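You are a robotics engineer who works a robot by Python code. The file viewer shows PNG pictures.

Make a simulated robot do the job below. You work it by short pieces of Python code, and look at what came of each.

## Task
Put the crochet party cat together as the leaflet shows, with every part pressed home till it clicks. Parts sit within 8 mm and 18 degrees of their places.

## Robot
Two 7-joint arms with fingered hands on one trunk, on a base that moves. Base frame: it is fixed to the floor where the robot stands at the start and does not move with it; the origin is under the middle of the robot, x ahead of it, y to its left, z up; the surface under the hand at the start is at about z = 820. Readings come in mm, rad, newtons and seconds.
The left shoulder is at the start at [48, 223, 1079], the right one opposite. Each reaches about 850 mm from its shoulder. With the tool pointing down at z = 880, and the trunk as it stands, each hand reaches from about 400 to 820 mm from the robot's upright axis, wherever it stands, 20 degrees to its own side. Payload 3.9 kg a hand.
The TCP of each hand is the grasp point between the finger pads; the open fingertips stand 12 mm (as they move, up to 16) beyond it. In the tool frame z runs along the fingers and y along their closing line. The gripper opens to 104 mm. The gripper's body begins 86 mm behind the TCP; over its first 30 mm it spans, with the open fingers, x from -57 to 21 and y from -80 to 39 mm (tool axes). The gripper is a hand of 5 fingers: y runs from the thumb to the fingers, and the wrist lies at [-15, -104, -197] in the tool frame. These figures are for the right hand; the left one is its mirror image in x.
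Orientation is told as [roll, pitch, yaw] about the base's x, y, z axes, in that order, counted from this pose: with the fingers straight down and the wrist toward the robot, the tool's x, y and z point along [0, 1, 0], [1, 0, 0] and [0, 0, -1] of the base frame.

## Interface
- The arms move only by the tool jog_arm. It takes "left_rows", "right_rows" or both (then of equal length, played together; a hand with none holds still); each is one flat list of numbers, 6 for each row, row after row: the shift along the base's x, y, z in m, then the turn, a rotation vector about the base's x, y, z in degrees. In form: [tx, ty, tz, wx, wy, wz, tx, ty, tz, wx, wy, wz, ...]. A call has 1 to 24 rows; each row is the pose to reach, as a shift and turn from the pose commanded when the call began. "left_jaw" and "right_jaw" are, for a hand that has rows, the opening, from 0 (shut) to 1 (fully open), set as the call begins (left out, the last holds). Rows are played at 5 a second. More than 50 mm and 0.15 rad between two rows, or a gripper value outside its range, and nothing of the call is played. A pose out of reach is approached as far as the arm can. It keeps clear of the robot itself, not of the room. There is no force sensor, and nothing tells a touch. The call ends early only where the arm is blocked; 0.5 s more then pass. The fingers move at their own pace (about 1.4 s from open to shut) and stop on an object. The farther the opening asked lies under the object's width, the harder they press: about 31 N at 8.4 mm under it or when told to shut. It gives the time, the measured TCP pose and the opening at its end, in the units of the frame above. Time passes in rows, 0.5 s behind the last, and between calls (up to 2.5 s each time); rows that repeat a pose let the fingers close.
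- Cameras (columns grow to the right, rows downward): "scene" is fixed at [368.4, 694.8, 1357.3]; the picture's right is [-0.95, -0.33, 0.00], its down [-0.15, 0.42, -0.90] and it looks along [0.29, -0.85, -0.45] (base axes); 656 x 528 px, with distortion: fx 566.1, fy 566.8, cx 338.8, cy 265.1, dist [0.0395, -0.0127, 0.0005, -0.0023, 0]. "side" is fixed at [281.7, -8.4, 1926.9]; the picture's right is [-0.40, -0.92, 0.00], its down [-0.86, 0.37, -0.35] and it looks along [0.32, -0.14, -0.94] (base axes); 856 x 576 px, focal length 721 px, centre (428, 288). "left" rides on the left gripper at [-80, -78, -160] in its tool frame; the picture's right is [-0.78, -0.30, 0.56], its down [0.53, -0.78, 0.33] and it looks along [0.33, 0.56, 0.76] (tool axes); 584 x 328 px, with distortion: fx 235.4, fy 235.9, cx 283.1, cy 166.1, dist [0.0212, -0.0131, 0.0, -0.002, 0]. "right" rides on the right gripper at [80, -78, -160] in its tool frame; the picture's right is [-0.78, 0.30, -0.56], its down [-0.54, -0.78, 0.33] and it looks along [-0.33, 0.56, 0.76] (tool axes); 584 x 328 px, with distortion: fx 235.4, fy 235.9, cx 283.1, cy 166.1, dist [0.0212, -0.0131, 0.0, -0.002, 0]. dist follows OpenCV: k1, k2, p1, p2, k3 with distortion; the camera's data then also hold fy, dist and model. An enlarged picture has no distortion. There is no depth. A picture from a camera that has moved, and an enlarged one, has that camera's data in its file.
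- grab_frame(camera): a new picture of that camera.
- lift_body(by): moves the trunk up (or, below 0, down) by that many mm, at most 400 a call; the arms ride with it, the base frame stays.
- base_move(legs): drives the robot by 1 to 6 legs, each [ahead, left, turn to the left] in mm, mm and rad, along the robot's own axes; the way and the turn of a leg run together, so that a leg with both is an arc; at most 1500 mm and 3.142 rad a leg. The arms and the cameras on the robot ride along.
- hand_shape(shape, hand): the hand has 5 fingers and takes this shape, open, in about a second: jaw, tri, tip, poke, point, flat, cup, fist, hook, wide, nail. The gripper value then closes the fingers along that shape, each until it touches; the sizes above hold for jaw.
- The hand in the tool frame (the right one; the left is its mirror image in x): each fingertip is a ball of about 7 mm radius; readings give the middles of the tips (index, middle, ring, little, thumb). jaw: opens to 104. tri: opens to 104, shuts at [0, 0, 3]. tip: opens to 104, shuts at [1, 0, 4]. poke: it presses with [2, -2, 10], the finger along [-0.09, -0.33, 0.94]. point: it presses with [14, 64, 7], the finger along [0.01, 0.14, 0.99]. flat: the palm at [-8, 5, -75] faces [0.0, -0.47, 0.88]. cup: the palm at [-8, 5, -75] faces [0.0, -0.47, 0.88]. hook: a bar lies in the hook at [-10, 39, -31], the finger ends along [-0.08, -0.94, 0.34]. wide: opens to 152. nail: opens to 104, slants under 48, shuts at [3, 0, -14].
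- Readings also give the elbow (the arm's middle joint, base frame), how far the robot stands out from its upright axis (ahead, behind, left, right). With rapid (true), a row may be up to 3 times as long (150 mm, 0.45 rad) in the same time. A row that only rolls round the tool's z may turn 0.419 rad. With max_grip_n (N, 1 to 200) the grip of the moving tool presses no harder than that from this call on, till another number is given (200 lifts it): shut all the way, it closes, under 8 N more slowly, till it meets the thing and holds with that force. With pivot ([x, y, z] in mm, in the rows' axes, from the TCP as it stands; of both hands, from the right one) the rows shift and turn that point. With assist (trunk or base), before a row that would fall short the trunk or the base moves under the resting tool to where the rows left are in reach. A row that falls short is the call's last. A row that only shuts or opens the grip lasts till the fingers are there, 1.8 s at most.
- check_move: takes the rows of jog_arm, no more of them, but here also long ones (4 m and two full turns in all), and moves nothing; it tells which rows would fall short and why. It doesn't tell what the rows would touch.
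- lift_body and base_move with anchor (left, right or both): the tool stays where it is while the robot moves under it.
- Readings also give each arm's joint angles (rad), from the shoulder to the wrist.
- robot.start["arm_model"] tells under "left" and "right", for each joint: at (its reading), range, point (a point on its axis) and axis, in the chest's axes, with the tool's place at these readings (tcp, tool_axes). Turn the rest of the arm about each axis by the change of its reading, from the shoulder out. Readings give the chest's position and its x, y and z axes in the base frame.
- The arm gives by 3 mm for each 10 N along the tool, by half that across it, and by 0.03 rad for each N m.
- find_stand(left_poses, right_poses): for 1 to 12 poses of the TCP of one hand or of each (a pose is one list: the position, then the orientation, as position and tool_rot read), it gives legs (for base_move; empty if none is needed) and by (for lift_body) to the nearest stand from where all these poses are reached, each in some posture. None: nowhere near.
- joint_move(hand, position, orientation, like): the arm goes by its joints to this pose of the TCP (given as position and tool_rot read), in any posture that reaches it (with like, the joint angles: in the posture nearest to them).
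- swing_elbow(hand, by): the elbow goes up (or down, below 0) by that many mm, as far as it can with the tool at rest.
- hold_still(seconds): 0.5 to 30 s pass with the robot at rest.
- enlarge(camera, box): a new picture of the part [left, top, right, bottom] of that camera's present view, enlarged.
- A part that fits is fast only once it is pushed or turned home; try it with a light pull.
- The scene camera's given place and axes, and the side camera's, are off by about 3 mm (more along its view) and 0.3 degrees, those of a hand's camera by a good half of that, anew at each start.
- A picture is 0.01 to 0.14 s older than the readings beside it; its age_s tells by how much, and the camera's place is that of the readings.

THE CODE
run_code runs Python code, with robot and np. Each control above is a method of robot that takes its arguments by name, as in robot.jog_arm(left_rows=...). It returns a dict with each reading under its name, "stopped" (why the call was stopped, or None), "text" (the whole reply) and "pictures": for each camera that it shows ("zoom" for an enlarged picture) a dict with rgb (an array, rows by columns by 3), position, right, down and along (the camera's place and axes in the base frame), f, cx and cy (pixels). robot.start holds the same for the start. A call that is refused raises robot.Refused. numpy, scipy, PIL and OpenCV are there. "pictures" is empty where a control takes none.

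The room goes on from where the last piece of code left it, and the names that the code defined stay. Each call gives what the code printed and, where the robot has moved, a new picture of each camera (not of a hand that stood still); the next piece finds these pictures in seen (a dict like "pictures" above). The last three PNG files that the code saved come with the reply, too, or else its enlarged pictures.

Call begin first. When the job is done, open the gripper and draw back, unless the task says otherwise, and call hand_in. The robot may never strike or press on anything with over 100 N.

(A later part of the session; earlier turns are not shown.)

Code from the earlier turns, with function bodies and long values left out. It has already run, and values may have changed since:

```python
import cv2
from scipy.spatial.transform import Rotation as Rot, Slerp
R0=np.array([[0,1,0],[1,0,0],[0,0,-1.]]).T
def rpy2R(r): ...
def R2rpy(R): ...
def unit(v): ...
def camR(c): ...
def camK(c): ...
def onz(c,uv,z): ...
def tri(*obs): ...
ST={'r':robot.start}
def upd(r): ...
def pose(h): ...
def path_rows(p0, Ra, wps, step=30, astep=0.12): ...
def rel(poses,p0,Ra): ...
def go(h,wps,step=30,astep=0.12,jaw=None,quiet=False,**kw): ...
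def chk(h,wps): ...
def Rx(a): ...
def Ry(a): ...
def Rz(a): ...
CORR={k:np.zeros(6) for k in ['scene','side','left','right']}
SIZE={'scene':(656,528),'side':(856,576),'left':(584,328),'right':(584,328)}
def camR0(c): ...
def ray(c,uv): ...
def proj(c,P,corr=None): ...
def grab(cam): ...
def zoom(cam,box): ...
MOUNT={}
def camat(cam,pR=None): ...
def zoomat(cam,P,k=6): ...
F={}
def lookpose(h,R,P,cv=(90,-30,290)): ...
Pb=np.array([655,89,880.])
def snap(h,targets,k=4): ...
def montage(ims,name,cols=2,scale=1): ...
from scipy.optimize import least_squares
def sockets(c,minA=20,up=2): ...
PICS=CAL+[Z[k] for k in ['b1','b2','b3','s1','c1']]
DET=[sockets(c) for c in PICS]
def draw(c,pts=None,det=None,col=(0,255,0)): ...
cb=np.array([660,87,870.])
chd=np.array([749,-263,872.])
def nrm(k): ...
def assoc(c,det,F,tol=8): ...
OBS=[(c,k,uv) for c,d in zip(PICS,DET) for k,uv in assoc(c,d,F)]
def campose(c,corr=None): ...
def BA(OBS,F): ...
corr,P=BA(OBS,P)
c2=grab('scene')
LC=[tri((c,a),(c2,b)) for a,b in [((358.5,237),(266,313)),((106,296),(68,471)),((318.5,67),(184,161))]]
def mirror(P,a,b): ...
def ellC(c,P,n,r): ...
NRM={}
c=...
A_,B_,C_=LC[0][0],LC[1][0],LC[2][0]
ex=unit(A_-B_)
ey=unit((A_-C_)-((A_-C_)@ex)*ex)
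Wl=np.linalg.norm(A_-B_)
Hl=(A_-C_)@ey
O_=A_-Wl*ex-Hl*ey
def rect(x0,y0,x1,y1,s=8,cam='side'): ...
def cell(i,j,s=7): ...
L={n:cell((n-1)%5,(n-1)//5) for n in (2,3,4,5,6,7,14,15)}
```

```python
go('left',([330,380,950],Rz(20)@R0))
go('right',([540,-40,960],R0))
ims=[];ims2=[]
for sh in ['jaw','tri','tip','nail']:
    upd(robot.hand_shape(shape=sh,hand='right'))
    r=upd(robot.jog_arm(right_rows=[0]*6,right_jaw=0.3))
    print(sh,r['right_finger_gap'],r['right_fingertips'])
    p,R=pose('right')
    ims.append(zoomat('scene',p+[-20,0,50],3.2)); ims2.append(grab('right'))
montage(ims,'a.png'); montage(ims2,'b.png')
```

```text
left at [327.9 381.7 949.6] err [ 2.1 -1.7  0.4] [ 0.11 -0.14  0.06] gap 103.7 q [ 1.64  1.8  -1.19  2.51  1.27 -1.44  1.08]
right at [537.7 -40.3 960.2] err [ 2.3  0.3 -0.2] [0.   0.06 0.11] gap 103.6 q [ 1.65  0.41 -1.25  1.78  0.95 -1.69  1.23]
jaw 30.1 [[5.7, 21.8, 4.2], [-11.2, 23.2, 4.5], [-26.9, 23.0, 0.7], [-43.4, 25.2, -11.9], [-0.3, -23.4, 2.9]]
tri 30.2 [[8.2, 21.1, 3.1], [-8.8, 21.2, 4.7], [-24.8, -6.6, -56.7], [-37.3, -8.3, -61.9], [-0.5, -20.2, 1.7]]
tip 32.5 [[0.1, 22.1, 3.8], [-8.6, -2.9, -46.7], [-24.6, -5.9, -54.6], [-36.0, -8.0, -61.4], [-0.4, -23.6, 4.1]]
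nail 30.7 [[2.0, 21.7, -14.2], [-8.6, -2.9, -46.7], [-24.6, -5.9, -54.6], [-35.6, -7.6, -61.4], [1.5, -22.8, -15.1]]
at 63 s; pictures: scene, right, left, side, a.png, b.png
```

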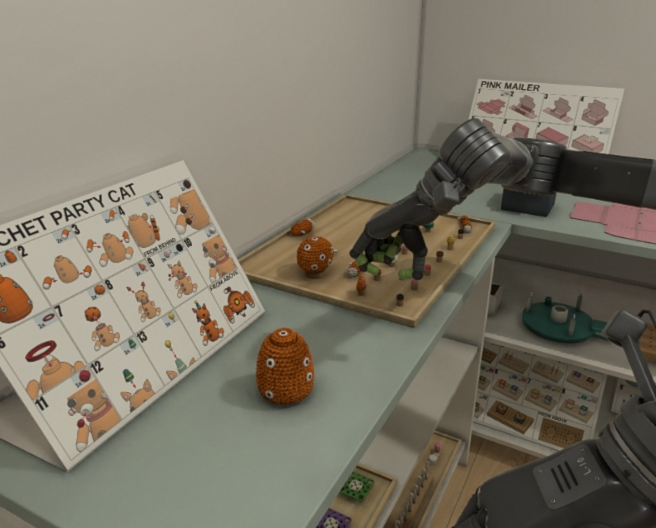

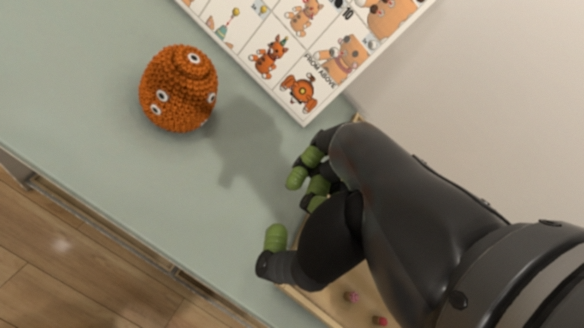

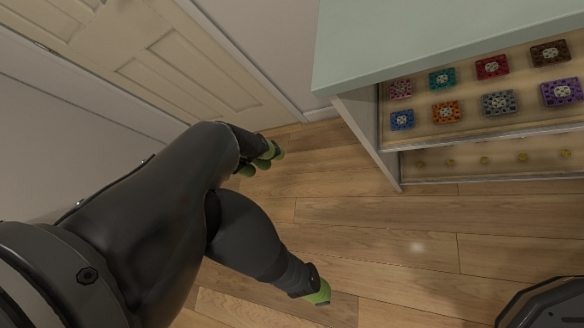

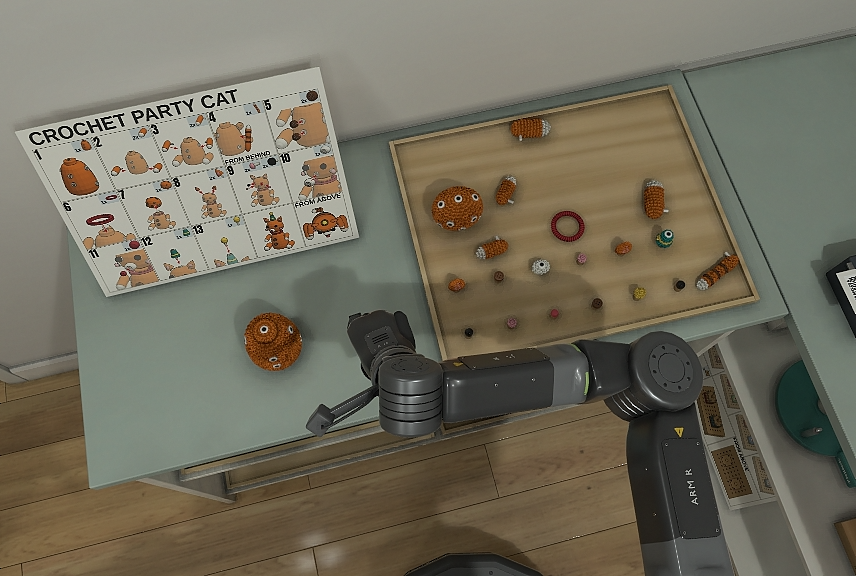

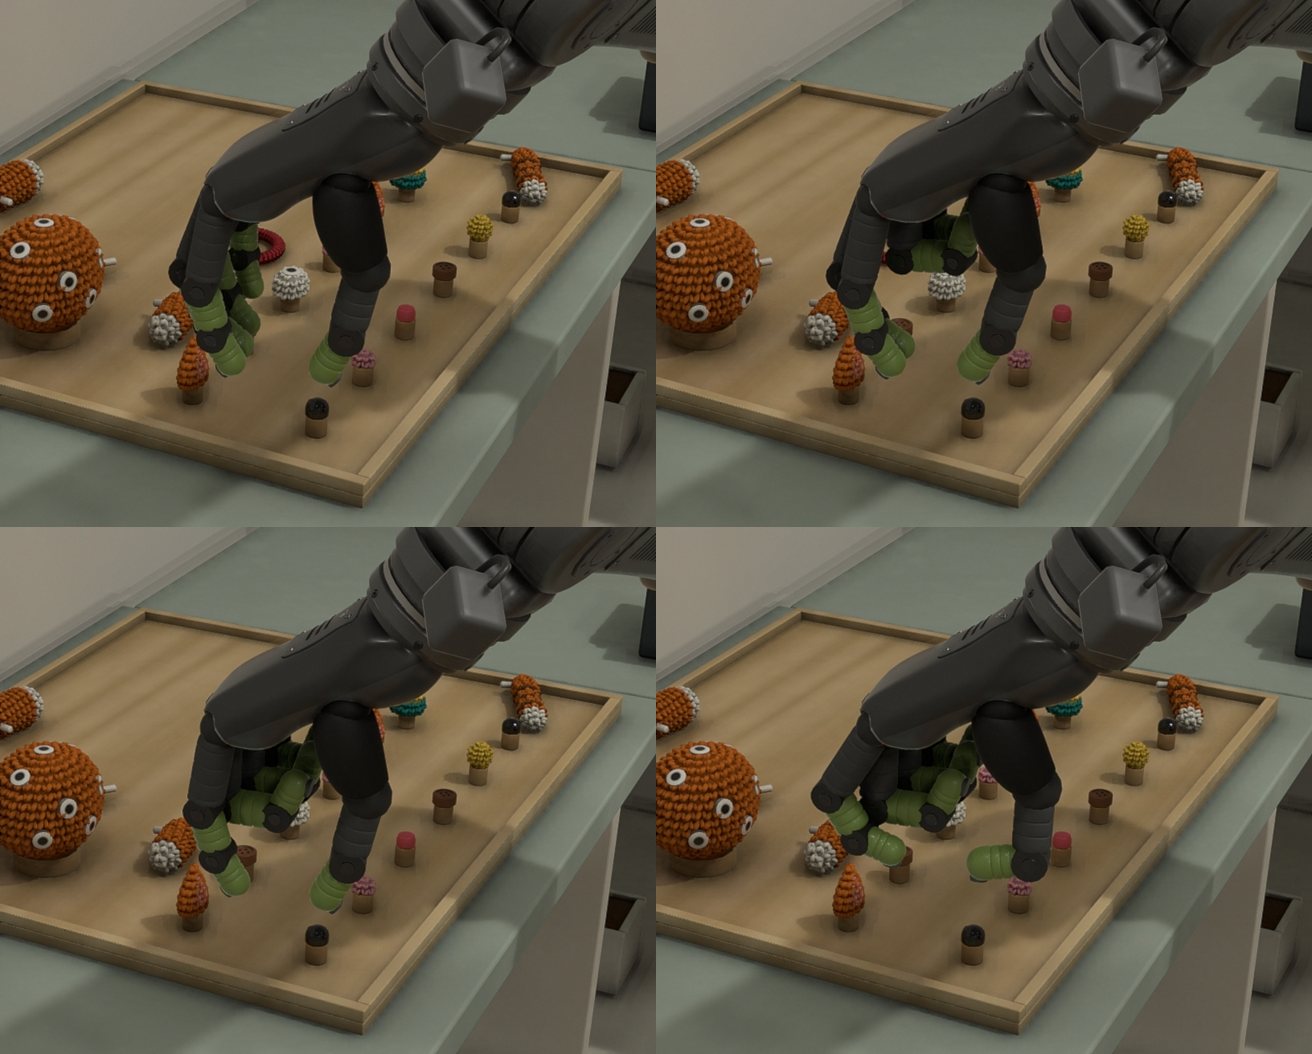

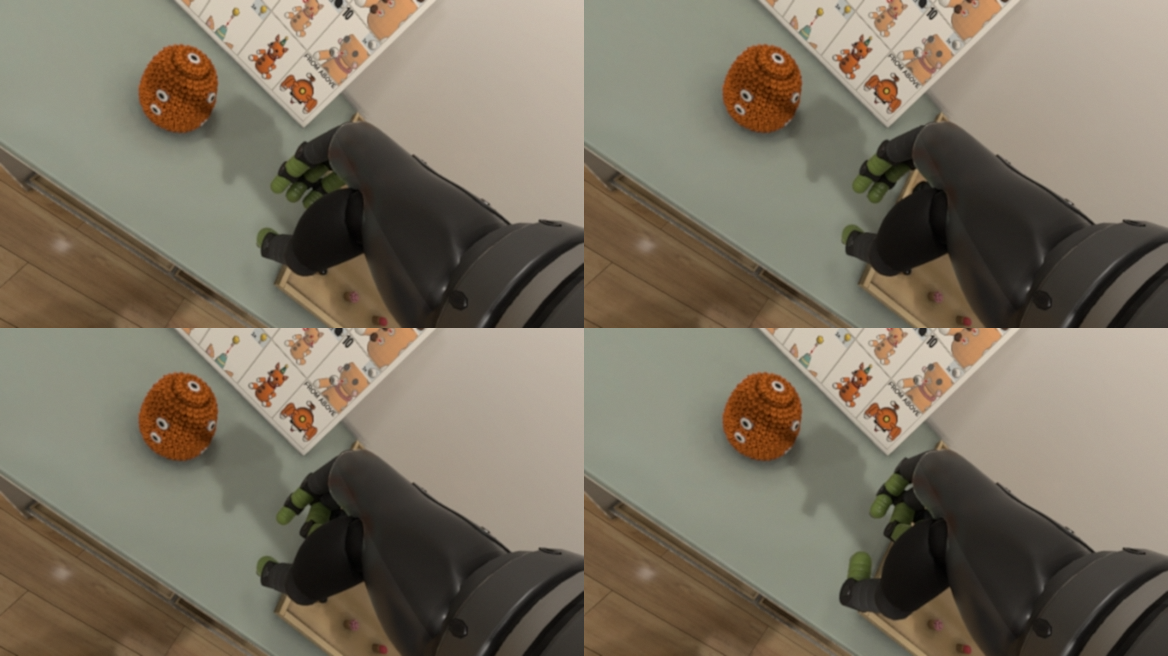

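```python
upd(robot.hand_shape(shape='tri',hand='right'))
go('right',([330,-400,1050],Rz(-10)@R0))
c=grab('side')
P0={n:onz(c,uv,843) for n,uv in dict(legA=(530,128),legB=(654,198),armA=(507,190),armB=(491,248),tail=(717,272)).items()}
print(P0)
def crop(c,P,w,h,s=1):
    uv=proj(c,P); x0=int(round(uv[0]-w/2)); y0=int(round(uv[1]-h/2))
    M=np.float32([[s,0,-x0*s+(s-1)/2],[0,s,-y0*s+(s-1)/2]])
    d=dict(c); d['rgb']=cv2.warpAffine(c['rgb'],M,(int(w*s),int(h*s)),flags=cv2.INTER_CUBIC)
    d['f']=c['f']*s; d.pop('fy',None); d['cx']=(c['cx']-x0)*s+(s-1)/2; d['cy']=(c['cy']-y0)*s+(s-1)/2
    return d
def view(cam,P,mm=100,px=500):
    c=camat(cam); o,R=campose(c); z=((np.array(P)-o)@R)[2]
    k=min(6,SIZE[cam][1]/(mm*c['f']/z*1.1)); k=max(k,1.05)
    zc=zoomat(cam,P,k); w=int(mm*zc['f']/z)
    d=crop(zc,P,w,w,px/w); 
    if cam in MOUNT: d['pose']=pose(cam)
    return d
def grid(c,step=50):
    im=np.ascontiguousarray(c['rgb'] if isinstance(c,dict) else c).copy()
    for x in range(step,im.shape[1],step):
        cv2.line(im,(x,0),(x,6),(255,255,0),1); cv2.putText(im,str(x),(x-12,17),0,0.35,(255,255,0),1)
    for y in range(step,im.shape[0],step):
        cv2.line(im,(0,y),(6,y),(255,255,0),1); cv2.putText(im,str(y),(8,y+4),0,0.35,(255,255,0),1)
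    return im
V={n:[view(cam,P,105,500) for cam in ('side','scene')] for n,P in P0.items()}
montage(V['legA']+V['legB'],'a.png');montage(V['armA']+V['armB'],'b.png');montage(V['tail'],'c.png')
```

```text
right at [ 329.2 -403.  1046.1] err [0.8 3.  3.9] [ 0.17  0.32 -0.2 ] gap 102.9 q [ 1.67  1.74 -0.85  2.29  1.59 -1.6   0.72]
{'legA': array([ 846.48, -449.12,  843.  ]), 'legB': array([ 641.18, -579.99,  843.  ]), 'armA': array([ 753.  , -359.83,  843.  ]), 'armB': array([ 667.41, -289.78,  843.  ]), 'tail': array([ 483.9 , -607.12,  843.  ])}
at 68 s; pictures: scene, right, side, a.png, b.png, c.png
```

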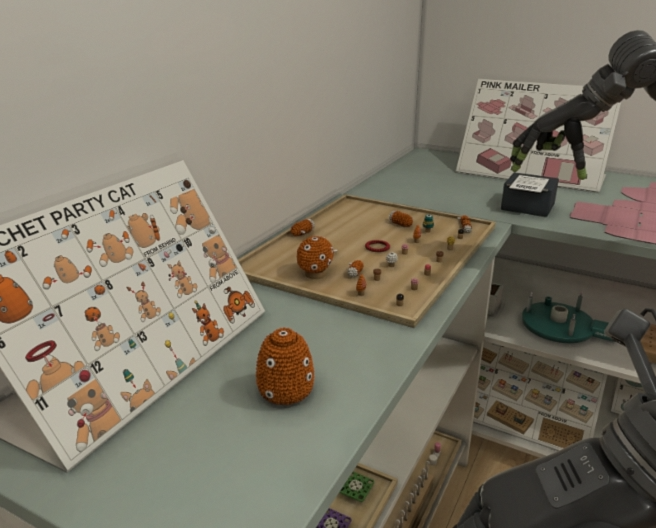

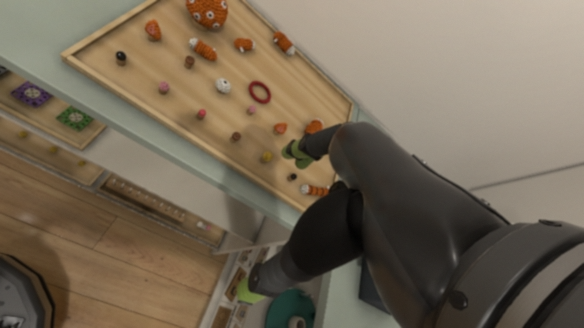

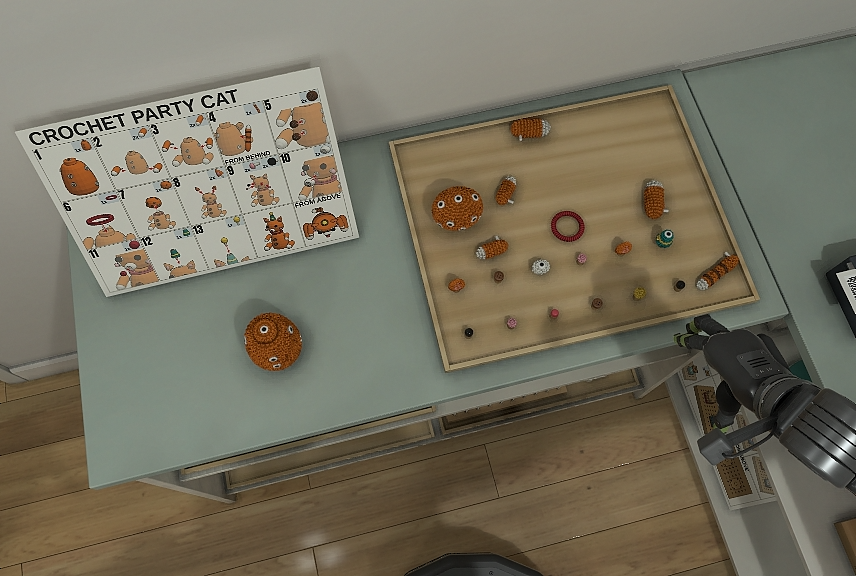

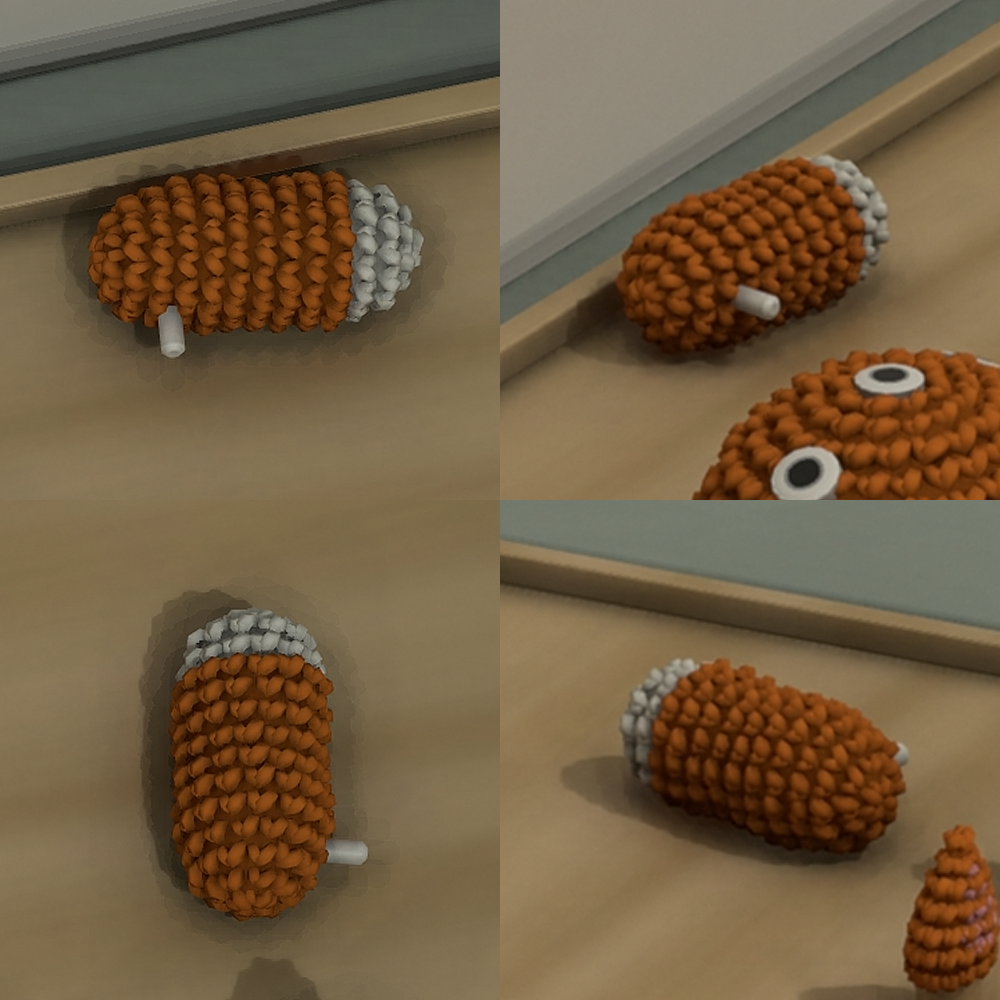

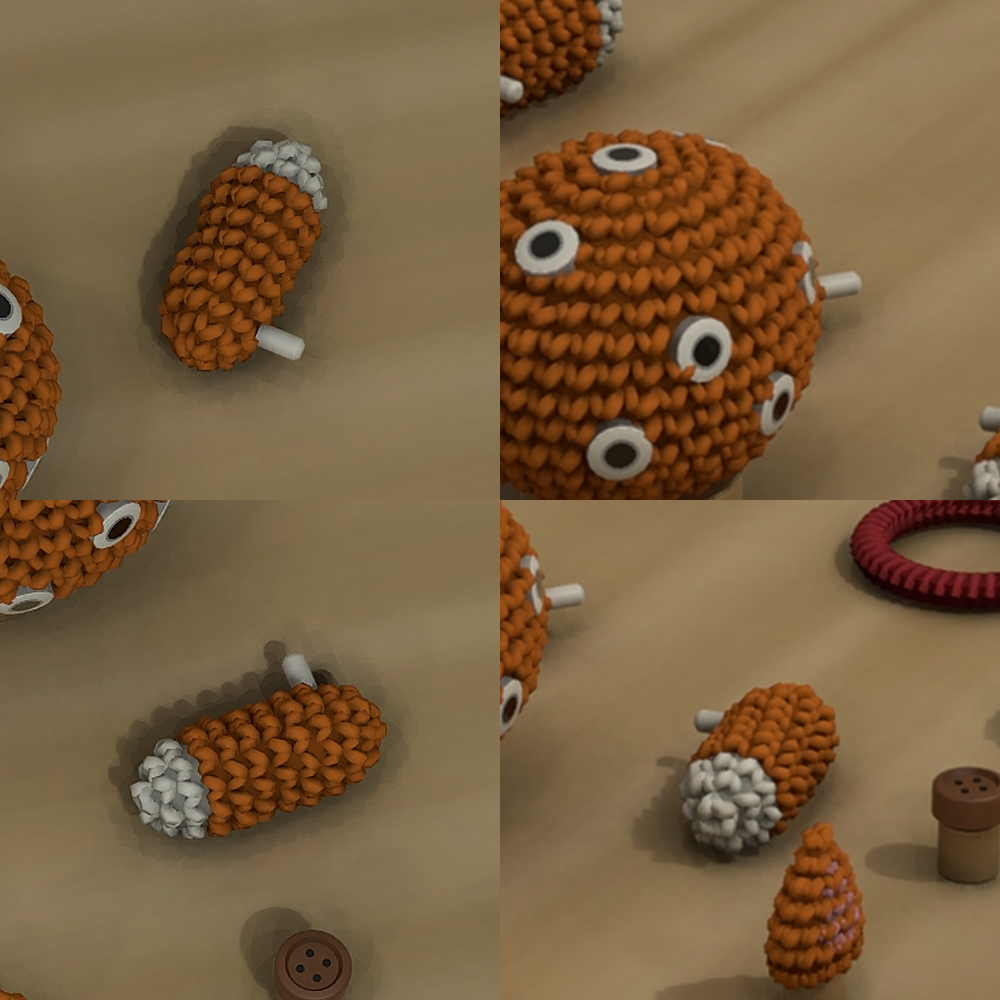

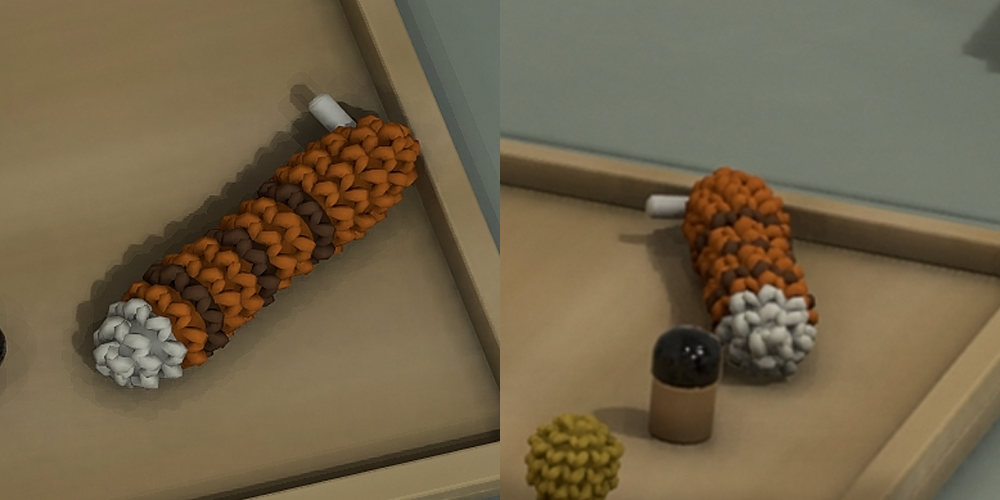

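```python
tips={'legA':((173,350),(274,309)),'legB':((366,353),(407,256)),'armA':((301,351),(358,282)),'armB':((294,158),(198,219)),'tail':((317,101),(148,208))}
ends={'legA':((88,263),(424,243),(169,310)),'legB':((250,420),(251,107),(328,352)),'armA':((195,370),(290,140),(259,336)),'armB':((387,222),(131,301),(303,185)),'tail':((417,138),(104,375),(345,128))}
LIMB={}
for n in tips:
    t,e=tri((V[n][0],tips[n][0]),(V[n][1],tips[n][1]))
    a,b,c_=[onz(V[n][0],uv,t[2]) for uv in ends[n]]
    d=unit(b-a); pd=t-c_
    foot=a+d*((t-a)@d)
    print(n,'tip',t,e,'hip',a,'foot',b,'len',np.linalg.norm(b-a).round(1),'az',np.degrees(np.arctan2(d[1],d[0])).round(1),'peg az',np.degrees(np.arctan2(pd[1],pd[0])).round(1),'peg len',np.linalg.norm(pd).round(1),'peg from hip',((t-a)@d).round(1),'tip from axis',np.linalg.norm(t-foot).round(1))
    LIMB[n]=dict(tip=t,hip=a,foot=b)
c=grab('side')
small=dict(earA=(456,284),btnA=(499,275),muz=(540,266),chkA=(581,258),earB=(623,246),hat=(666,236),eyeA=(468,332),chkB=(511,322),nose=(554,313),btnB=(597,302),pom=(639,293),eyeB=(681,285),collar=(567,226))
SP={n:onz(c,uv,848) for n,uv in small.items()}
VS={n:[view(cam,P,60,300) for cam in ('side','scene')] for n,P in SP.items()}
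ks=list(SP)
montage([v for n in ks[:6] for v in VS[n]],'a.png',4); montage([v for n in ks[6:] for v in VS[n]],'b.png',4)
```

```text
legA tip [ 831.57 -424.22  841.81] [0.27, 0.27] hip [ 857.83 -417.07  841.81] foot [ 834.2  -483.86  841.81] len 70.9 az -109.5 peg az 159.7 peg len 9.9 peg from hip 15.5 tip from axis 22.4
legB tip [ 610.66 -590.98  841.63] [0.45, 0.45] hip [ 607.27 -561.17  841.63] foot [ 671.16 -597.71  841.63] len 73.6 az -29.8 peg az -118.2 peg len 8.1 peg from hip 17.7 tip from axis 24.2
armA tip [ 729.21 -360.55  838.76] [0.0, 0.0] hip [ 734.03 -338.3   838.76] foot [ 775.05 -380.1   838.76] len 58.6 az -45.5 peg az -135.4 peg len 9.3 peg from hip 12.5 tip from axis 19.0
armB tip [ 684.72 -308.42  838.74] [0.27, 0.27] hip [ 663.31 -320.1   838.74] foot [ 668.38 -263.05  838.74] len 57.3 az 84.9 peg az -7.8 peg len 6.7 peg from hip 13.5 tip from axis 20.3
tail tip [ 509.23 -641.79  836.05] [0.33, 0.33] hip [ 493.09 -656.77  836.05] foot [ 473.09 -568.01  836.05] len 91.0 az 102.7 peg az 14.9 peg len 8.4 peg from hip 11.1 tip from axis 19.0
at 68 s; pictures: a.png, b.png
```

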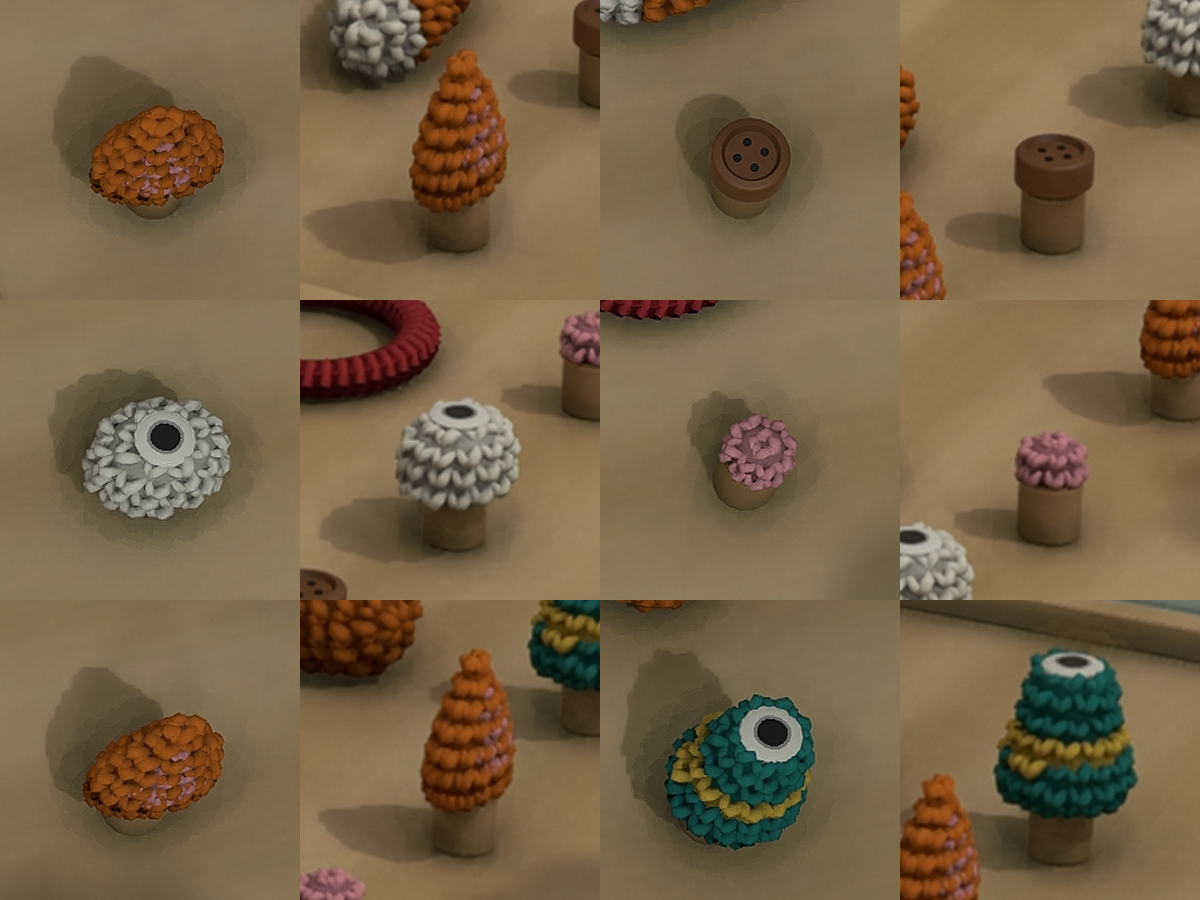

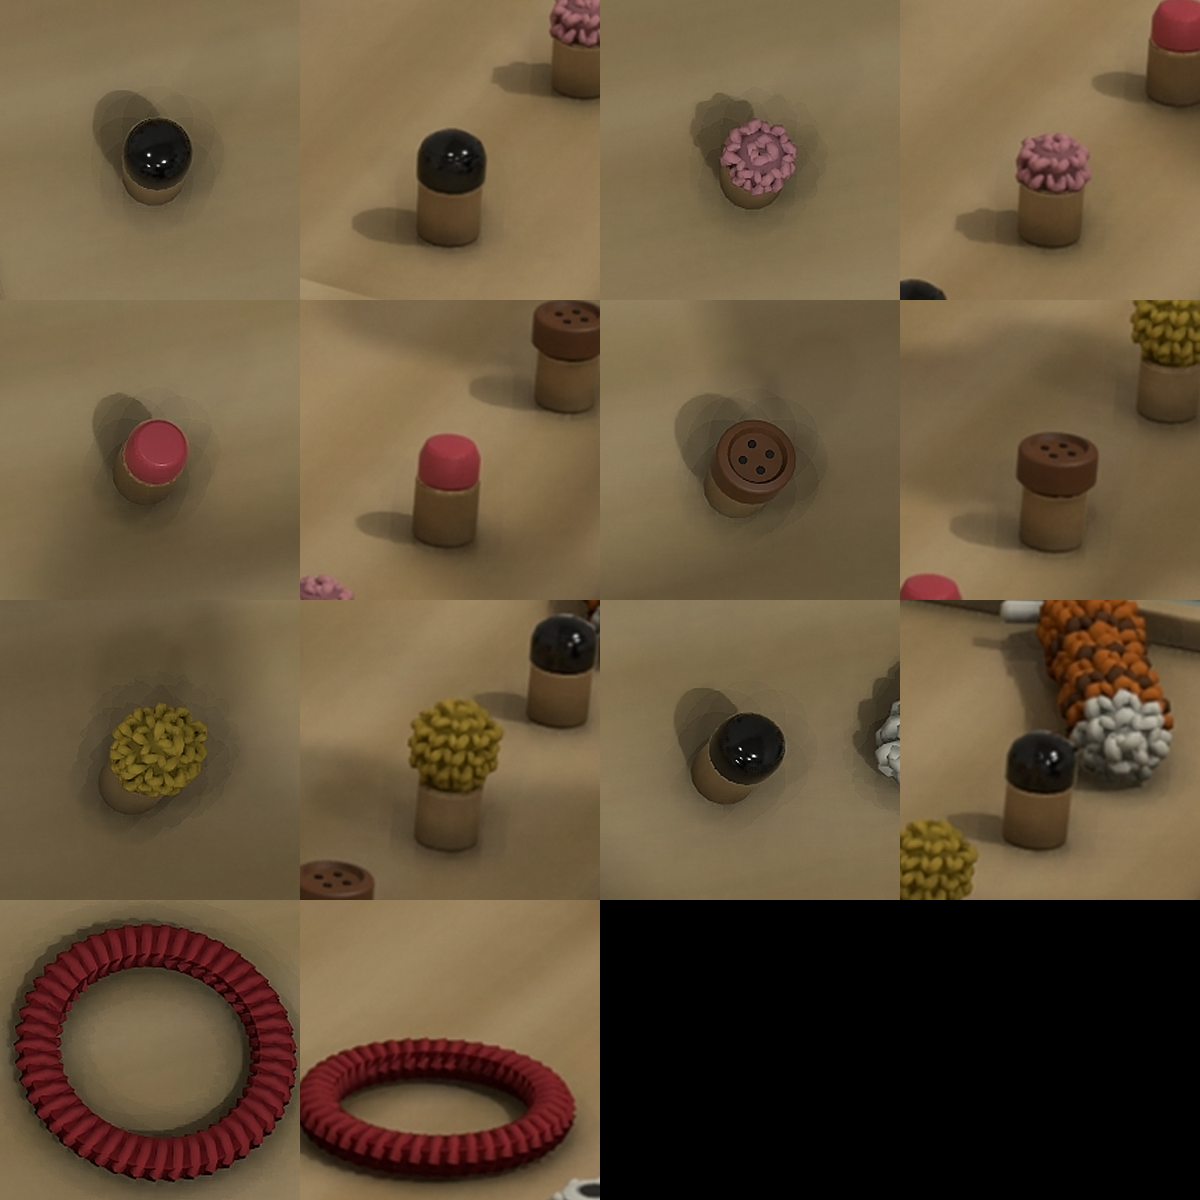

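```python
AM=robot.start['arm_model']
def chest(r=None):
    r=r or ST['r']; A=np.array(r['chest axes'],float).T; U,_,Vt=np.linalg.svd(A); return np.array(r['chest position'],float),U@Vt
def rotm(a,t):
    x,y,z=a; c,s=np.cos(t),np.sin(t); C=1-c
    return np.array([[c+x*x*C,x*y*C-z*s,x*z*C+y*s],[y*x*C+z*s,c+y*y*C,y*z*C-x*s],[z*x*C-y*s,z*y*C+x*s,c+z*z*C]])
AMP={h:dict(at=np.array(m['at']),pt=np.array(m['point']),ax=np.array([unit(a) for a in m['axis']]),tcp=np.array(m['tcp']),R=np.array(m['tool_axes']).T,rng=np.array(m['range'])) for h,m in AM.items()}
def fk(h,q,ch=None):
    m=AMP[h]; t,R=ch or chest(); t=t.copy(); R=R.copy(); pts=[];axs=[]
    for i in range(7):
        pts.append(R@m['pt'][i]+t); axs.append(R@m['ax'][i])
        Q=rotm(m['ax'][i],q[i]-m['at'][i]); t=t+R@(m['pt'][i]-Q@m['pt'][i]); R=R@Q
    return R@m['tcp']+t,R@m['R'],np.array(pts),np.array(axs)
def ik(h,p,R,q0=None,ch=None,it=60):
    m=AMP[h]; q=np.array(ST['r'][h+'_joint angles'] if q0 is None else q0,float); ch=ch or chest()
    lo,hi=m['rng'].T; mid=(lo+hi)/2
    for _ in range(it):
        P,Q,pts,axs=fk(h,q,ch)
        e=np.concatenate([(p-P)/300,Rot.from_matrix(R@Q.T).as_rotvec()])
        J=np.vstack([np.cross(axs,P-pts).T/300,axs.T])
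        u=(q-mid)/(hi-mid); w=1/(1+20*np.clip(np.abs(u)-0.8,0,1)/0.2)
        Jw=J*w; Ji=(w[:,None]*Jw.T)@np.linalg.inv(Jw@Jw.T+1e-4*np.eye(6))
        dq=Ji@e+(np.eye(7)-Ji@J)@(-0.15*u**5)
        q=np.clip(q+dq*min(1,0.3/max(1e-9,np.abs(dq).max())),lo,hi)
    P,Q,pts,axs=fk(h,q,ch)
    return q,np.linalg.norm(p-P),np.degrees(np.linalg.norm(Rot.from_matrix(R@Q.T).as_rotvec())),pts
for h in ('left','right'):
    P,Q,pts,axs=fk(h,ST['r'][h+'_joint angles']); print(P,pose(h)[0],pts[3],ST['r'][h+'_elbow'],Q.T@(pts[5]-P),Q.T@axs[6],np.linalg.norm(pts[1]-pts[3]),np.linalg.norm(pts[5]-pts[3]))
print(ST['r']['text'])
for z in (200,300,400): print(onz(c,(470,553),z))
print(robot.lift_body.__doc__)
```

```text
[325.95 384.56 950.04] [326.6 381.3 950.2] [  -8.85  548.75 1087.23] [-5.9, 547.6, 1087.1] [  14.94 -104.43 -197.3 ] [-0.  -0.6 -0.8] 328.1698200037078 303.0547104870147
[ 327.33 -400.22 1048.35] [ 329.2 -403.  1046.1] [   5.7  -546.2  1092.55] [7.4, -549.9, 1092.9] [ -14.98 -104.41 -197.24] [0.  0.6 0.8] 328.1742540343113 303.12819035441106
clock: 68.0
left_position: [326.6, 381.3, 950.2]
left_tool_rot: [-0.001, 0.003, 0.348]
left_finger_gap: 103.7
left_shape: jaw
left_fingertips: [[-6.2, 57.9, 3.4], [10.8, 59.1, 3.7], [28.3, 59.8, -0.4], [42.7, 57.0, -19.6], [-0.3, -58.8, 1.6]]
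left_joint angles: [1.641, 1.796, -1.182, 2.508, 1.281, -1.442, 1.075]
left_elbow: [-5.9, 547.6, 1087.1]
right_position: [329.2, -403.0, 1046.1]
right_tool_rot: [-0.002, -0.006, -0.171]
right_finger_gap: 102.9
right_shape: tri
right_fingertips: [[8.5, 57.5, 3.3], [-7.6, 58.6, 2.5], [-24.6, -5.9, -54.6], [-35.6, -7.6, -61.4], [0.1, -59.6, 2.4]]
right_joint angles: [1.669, 1.74, -0.85, 2.285, 1.595, -1.597, 0.719]
right_elbow: [7.4, -549.9, 1092.9]
right joints allow a turn about the tool's z of: [0.524, -2.094]
trunk travel left (down, up): [-200.0, 191.0]
robot x, y, heading: [0.2, -1.6, 0.001]
stands out: [404.0, 416.0, 617.0, 619.0]
chest position: [8.0, 0.4, 1081.8]
chest axes: [[0.9912, 0.0, -0.1324], [0.0, 1.0, 0.0001], [0.1324, -0.0001, 0.9912]]
[240.34 -95.68 200.  ]
[242.62 -90.62 300.  ]
[244.9  -85.57 400.  ]
None
at 68 s; pictures: none, as the robot has not moved
```

```python
r=upd(robot.base_move(legs=[[100,20,0],[0,0,-0.163]])); print(r['text'])
```

```text
clock: 69.9
left_position: [484.5, 342.6, 949.4]
left_tool_rot: [0.002, 0.001, 0.187]
left_finger_gap: 103.7
left_shape: jaw
left_fingertips: [[-6.2, 57.9, 3.4], [10.8, 59.1, 3.7], [28.3, 59.8, -0.4], [42.7, 57.0, -19.6], [-0.3, -58.8, 1.6]]
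left_joint angles: [1.641, 1.794, -1.18, 2.508, 1.281, -1.443, 1.075]
left_elbow: [184.4, 558.7, 1090.8]
right_position: [358.1, -429.6, 1046.1]
right_tool_rot: [-0.003, -0.004, -0.334]
right_finger_gap: 102.9
right_shape: tri
right_fingertips: [[8.5, 57.5, 3.3], [-7.6, 58.6, 2.5], [-24.6, -5.9, -54.6], [-35.6, -7.6, -61.4], [0.1, -59.6, 2.4]]
right_joint angles: [1.669, 1.742, -0.85, 2.285, 1.595, -1.597, 0.719]
right_elbow: [18.9, -521.6, 1094.4]
trunk travel left (down, up): [-199.0, 193.0]
robot x, y, heading: [96.9, 15.9, -0.167]
stands out: [403.0, 417.0, 617.0, 620.0]
chest position: [106.3, 17.7, 1081.3]
chest axes: [[0.9782, -0.1608, -0.1316], [0.1623, 0.9867, 0.0005], [0.1298, -0.0218, 0.9913]]
at 70 s; pictures: scene, right, left, side
```

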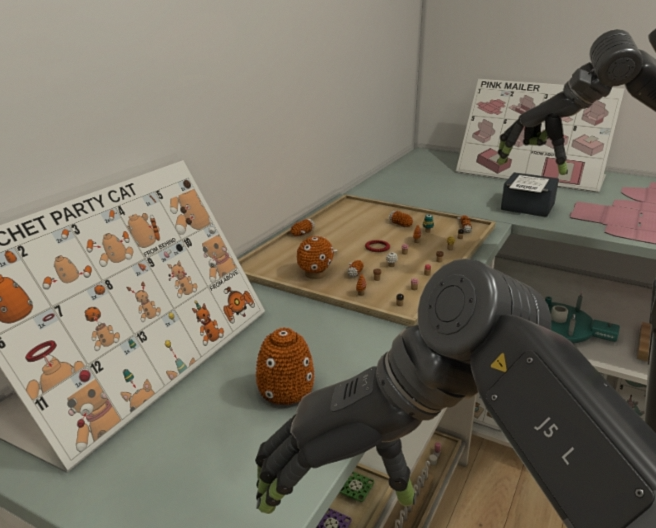

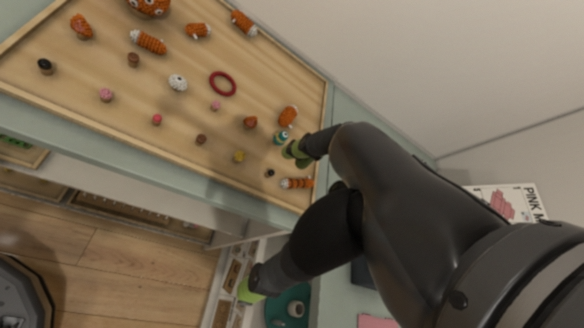

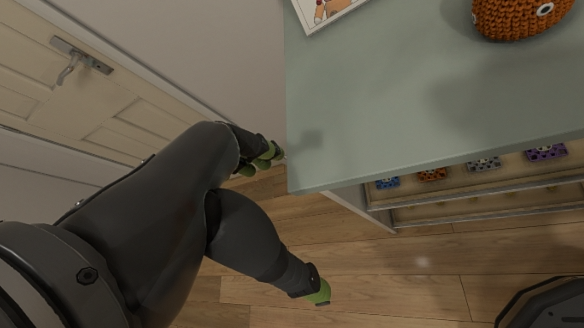

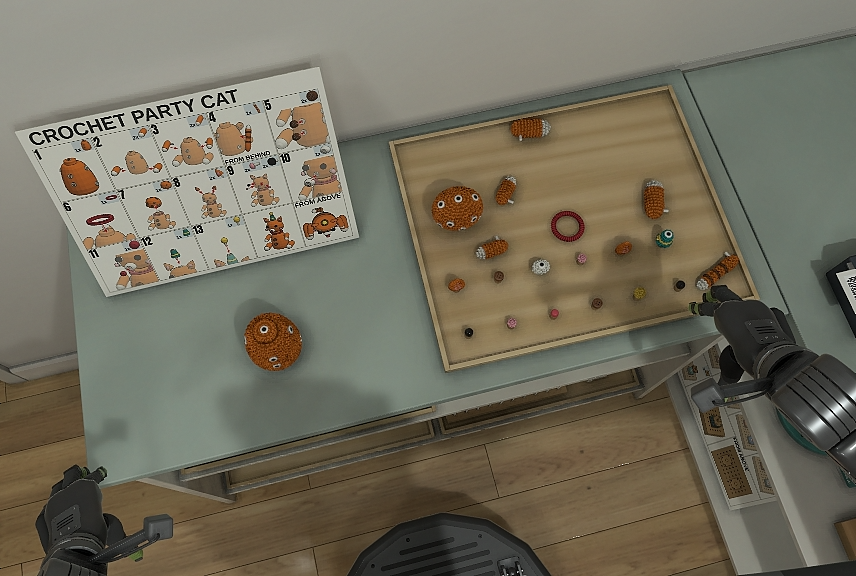

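```python
def seg(a,b,ra,rb,n=None):
    a=np.array(a,float);b=np.array(b,float); n=n or max(2,int(np.linalg.norm(b-a)/(0.6*min(ra,rb)))+1)
    return [list(a+(b-a)*t)+[ra+(rb-ra)*t] for t in np.linspace(0,1,n)]
def handmodel(h,shape,gap):
    g=gap/2+7; S_=[]; lab=[]
    def add(s,l): S_.extend(s); lab.extend([l]*len(s))
    k=(g-22)/37
    def finger(x,xm,zt,l,dz=0):
        tip=[x,g,zt]; dip=[x,g+8-8*k,zt-15-1*k]; pip=[(x+xm)/2,g+14-20*k,zt-39]; mcp=[xm,25,-86+dz]
        add(seg(tip,dip,7,8),l+'tip'); add(seg(dip,pip,8,9),l); add(seg(pip,mcp,9,10),l)
    def curl(x,t):
        add(seg([x,25,-86],[x,28,-45],10,9)+seg([x,28,-45],[x,8,-40],9,8)+seg([x,8,-40],[x]+t,8,7),'curl')
    if shape in('jaw','wide'):
        finger(6,10,4,'i');finger(-11,-10,4,'m');finger(-27,-29,0,'r');finger(-43,-47,-14,'l',-4)
    elif shape=='tri':
        finger(8,10,3,'i');finger(-8.5,-10,4,'m');curl(-27,[-6,-55]);curl(-44,[-8,-61])
    else:
        finger(0,10,4,'i');curl(-9,[-3,-47]);curl(-27,[-6,-55]);curl(-44,[-8,-61])
    ip=[0,-g-8+6*k,-14]; mc=[0,-g-15+18*k,-50]
    add(seg([0,-g,3],ip,7.5,9),'ttip'); add(seg(ip,mc,9,11),'t'); add(seg(mc,[0,-28,-98],13,16),'t')
    for x in (6,-17,-41): add(seg([x,22,-92],[x*0.6-7,-35,-122],16,20),'palm')
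    add(seg([-15,-48,-125],[-15,-104,-197],33,44),'wrist')
    add([[86,-87,-172,26]],'cam'); add(seg([20,-70,-150],[80,-90,-180],12,12),'cam')
    S_=np.array(S_,float)
    if h=='left': S_[:,0]*=-1
    return S_,lab
def handworld(h,p,R,shape,gap):
    s,l=handmodel(h,shape,gap); return np.c_[s[:,:3]@R.T+p,s[:,3]],l
def drawS(c,sp,col=(0,255,0),im=None):
    im=np.ascontiguousarray(c['rgb']).copy() if im is None else im; o,R=campose(c)
    for s in sp:
        z=((s[:3]-o)@R)[2]
        if z<30: continue
        uv=proj(c,s[:3])
        if np.abs(uv).max()<5000: cv2.circle(im,tuple(int(round(x)) for x in uv),int(s[3]*c['f']/z),col,1)
    return im
go('left',([400,400,960],Rz(10)@R0))
go('right',([560,-40,960],R0),jaw=0.6)
p,R=pose('right'); g=ST['r']['right_finger_gap']; sp,_=handworld('right',p,R,'tri',g)
a=view('scene',p+[-50,0,100],330,600); b=view('side',p+[-50,0,100],330,600)
montage([drawS(a,sp),drawS(b,sp)],'a.png')
zb=view('right',Pb,130,400)
for k,uv in assoc(zb,sockets(zb),F): print(k,(proj(zb,F[k])-uv)*130/400)
```

```text
left at [479.2 348.2 950.9] err [-79.2  51.8   9.1] [ 0.01 -0.06 -0.71] gap 103.7 q [ 1.65  1.83 -1.18  2.51  1.3  -1.43  1.05]
right at [562.  -42.5 960.7] err [-2.   2.5 -0.7] [0.   0.17 0.11] gap 62.1 q [ 1.7   0.34 -1.3   1.96  1.02 -1.71  1.35]
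neck [-0.63 -0.4 ]
btnU [-0.67 -0.36]
armN [-0.7  -0.11]
btnL [-0.67 -0.29]
at 75 s; pictures: scene, right, left, side, a.png
```

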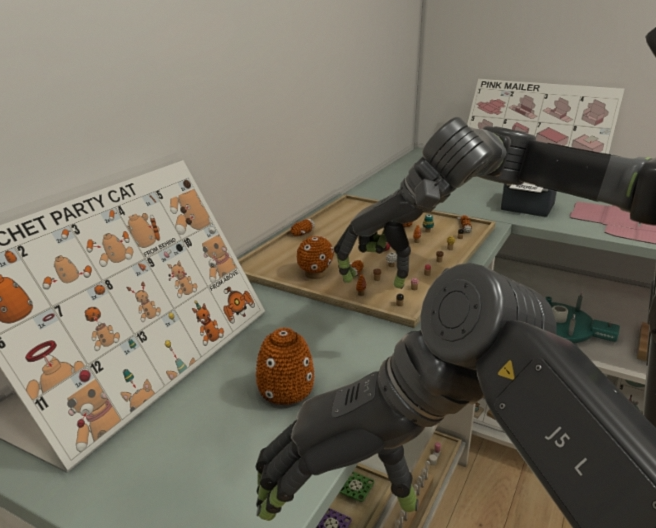

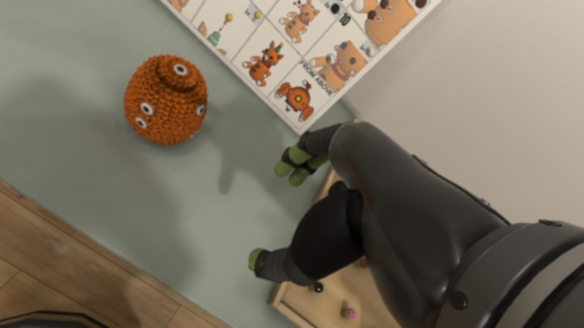

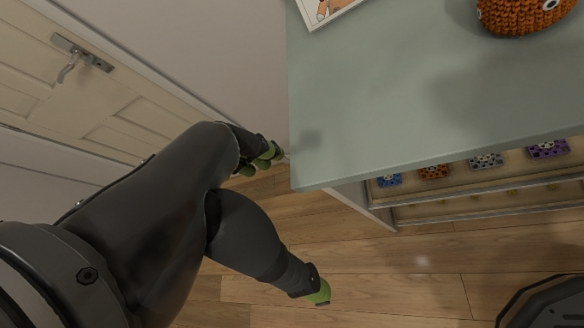

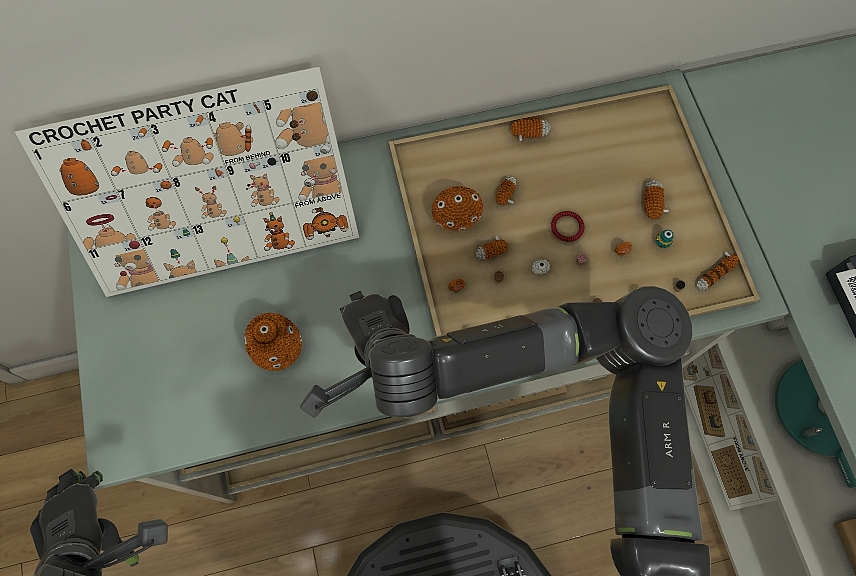

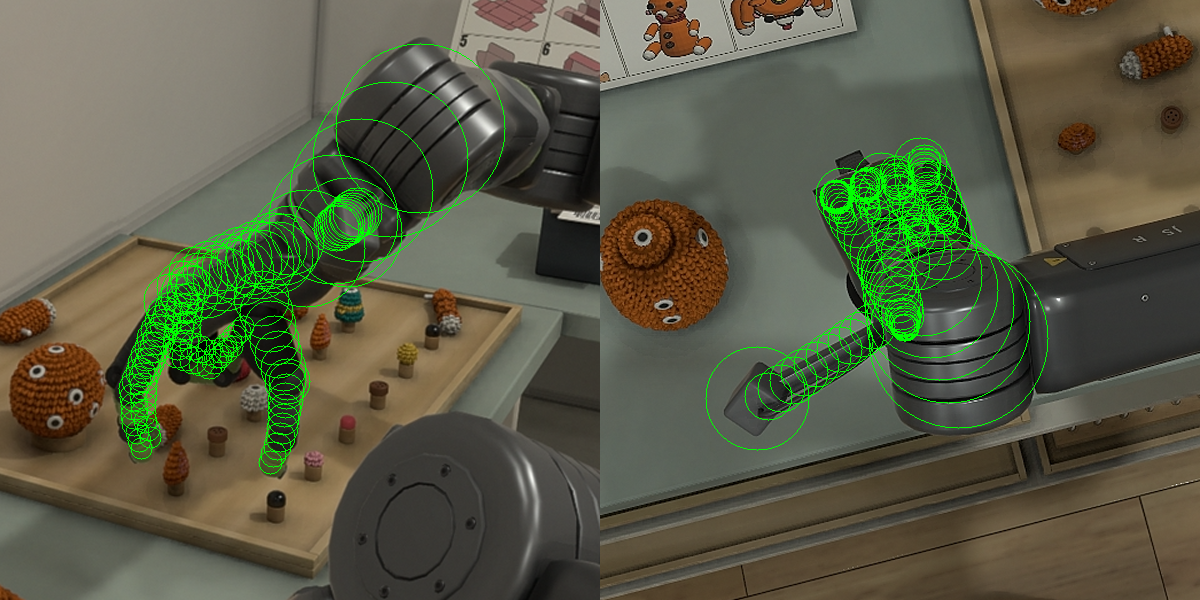

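```python
class Short(Exception): pass
def go(h,wps,step=30,astep=0.12,jaw=None,quiet=False,tol=9,**kw):
    if isinstance(wps,tuple): wps=[wps]
    p0,Ra=pose(h)
    wps=[(p0 if p is None else np.array(p,float),Ra if R is None else R) for p,R in wps]
    poses=path_rows(p0,Ra,wps,step,astep)
    while poses:
        ch,poses=poses[:24],poses[24:]
        a={h+'_rows':rel(ch,p0,Ra)}; a.update(kw)
        if jaw is not None: a[h+'_jaw']=float(jaw); jaw=None
        r=upd(robot.jog_arm(**a))
        p0,Ra=ch[-1]
        p,R=pose(h); e=p0-p; ea=np.degrees(Rot.from_matrix(Ra@R.T).as_rotvec())
        if r['stopped'] or np.linalg.norm(e)>tol or np.linalg.norm(ea)>3:
            print(r['text']); raise Short(f'{h} short by {e} {ea}')
    if not quiet: print(h,'at',p,'err',e,ea,'gap',r[h+'_finger_gap'],'q',np.array(r[h+'_joint angles']))
    return r
def chk(h,wps):
    if isinstance(wps,tuple): wps=[wps]
    p0,Ra=pose(h)
    r=robot.check_move(**{h+'_rows':rel([(p0 if p is None else np.array(p,float),Ra if R is None else R) for p,R in wps],p0,Ra)})
    return r['text'].split('\n')[0]
def gosafe(h,wps,**kw):
    t=chk(h,wps)
    if not t.startswith('every row'): raise Short(t)
    return go(h,wps,**kw)
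LPARK=([470,580,900],Rz(20)@R0)
gosafe('left',[([500,560,950],Rz(20)@R0),LPARK])
gosafe('right',([560,-330,1000],Rz(-10)@R0))
a=view('side',[870,-450,835],140,600); b=view('scene',[870,-450,835],140,600); c3=view('right',[870,-450,835],140,600)
montage([a,b,c3],'a.png')
```

```text
left at [470.9 581.  898.2] err [-0.9 -1.   1.8] [ 0.09 -0.09  0.4 ] gap 103.7 q [ 1.63  2.17 -1.47  2.    1.38 -0.99  0.42]
right at [ 559.8 -328.4  995.6] err [ 0.2 -1.6  4.4] [ 0.1  -0.08 -0.2 ] gap 62.1 q [ 1.66  1.05 -1.13  1.98  1.2  -1.54  0.86]
at 81 s; pictures: scene, right, left, side, a.png
```

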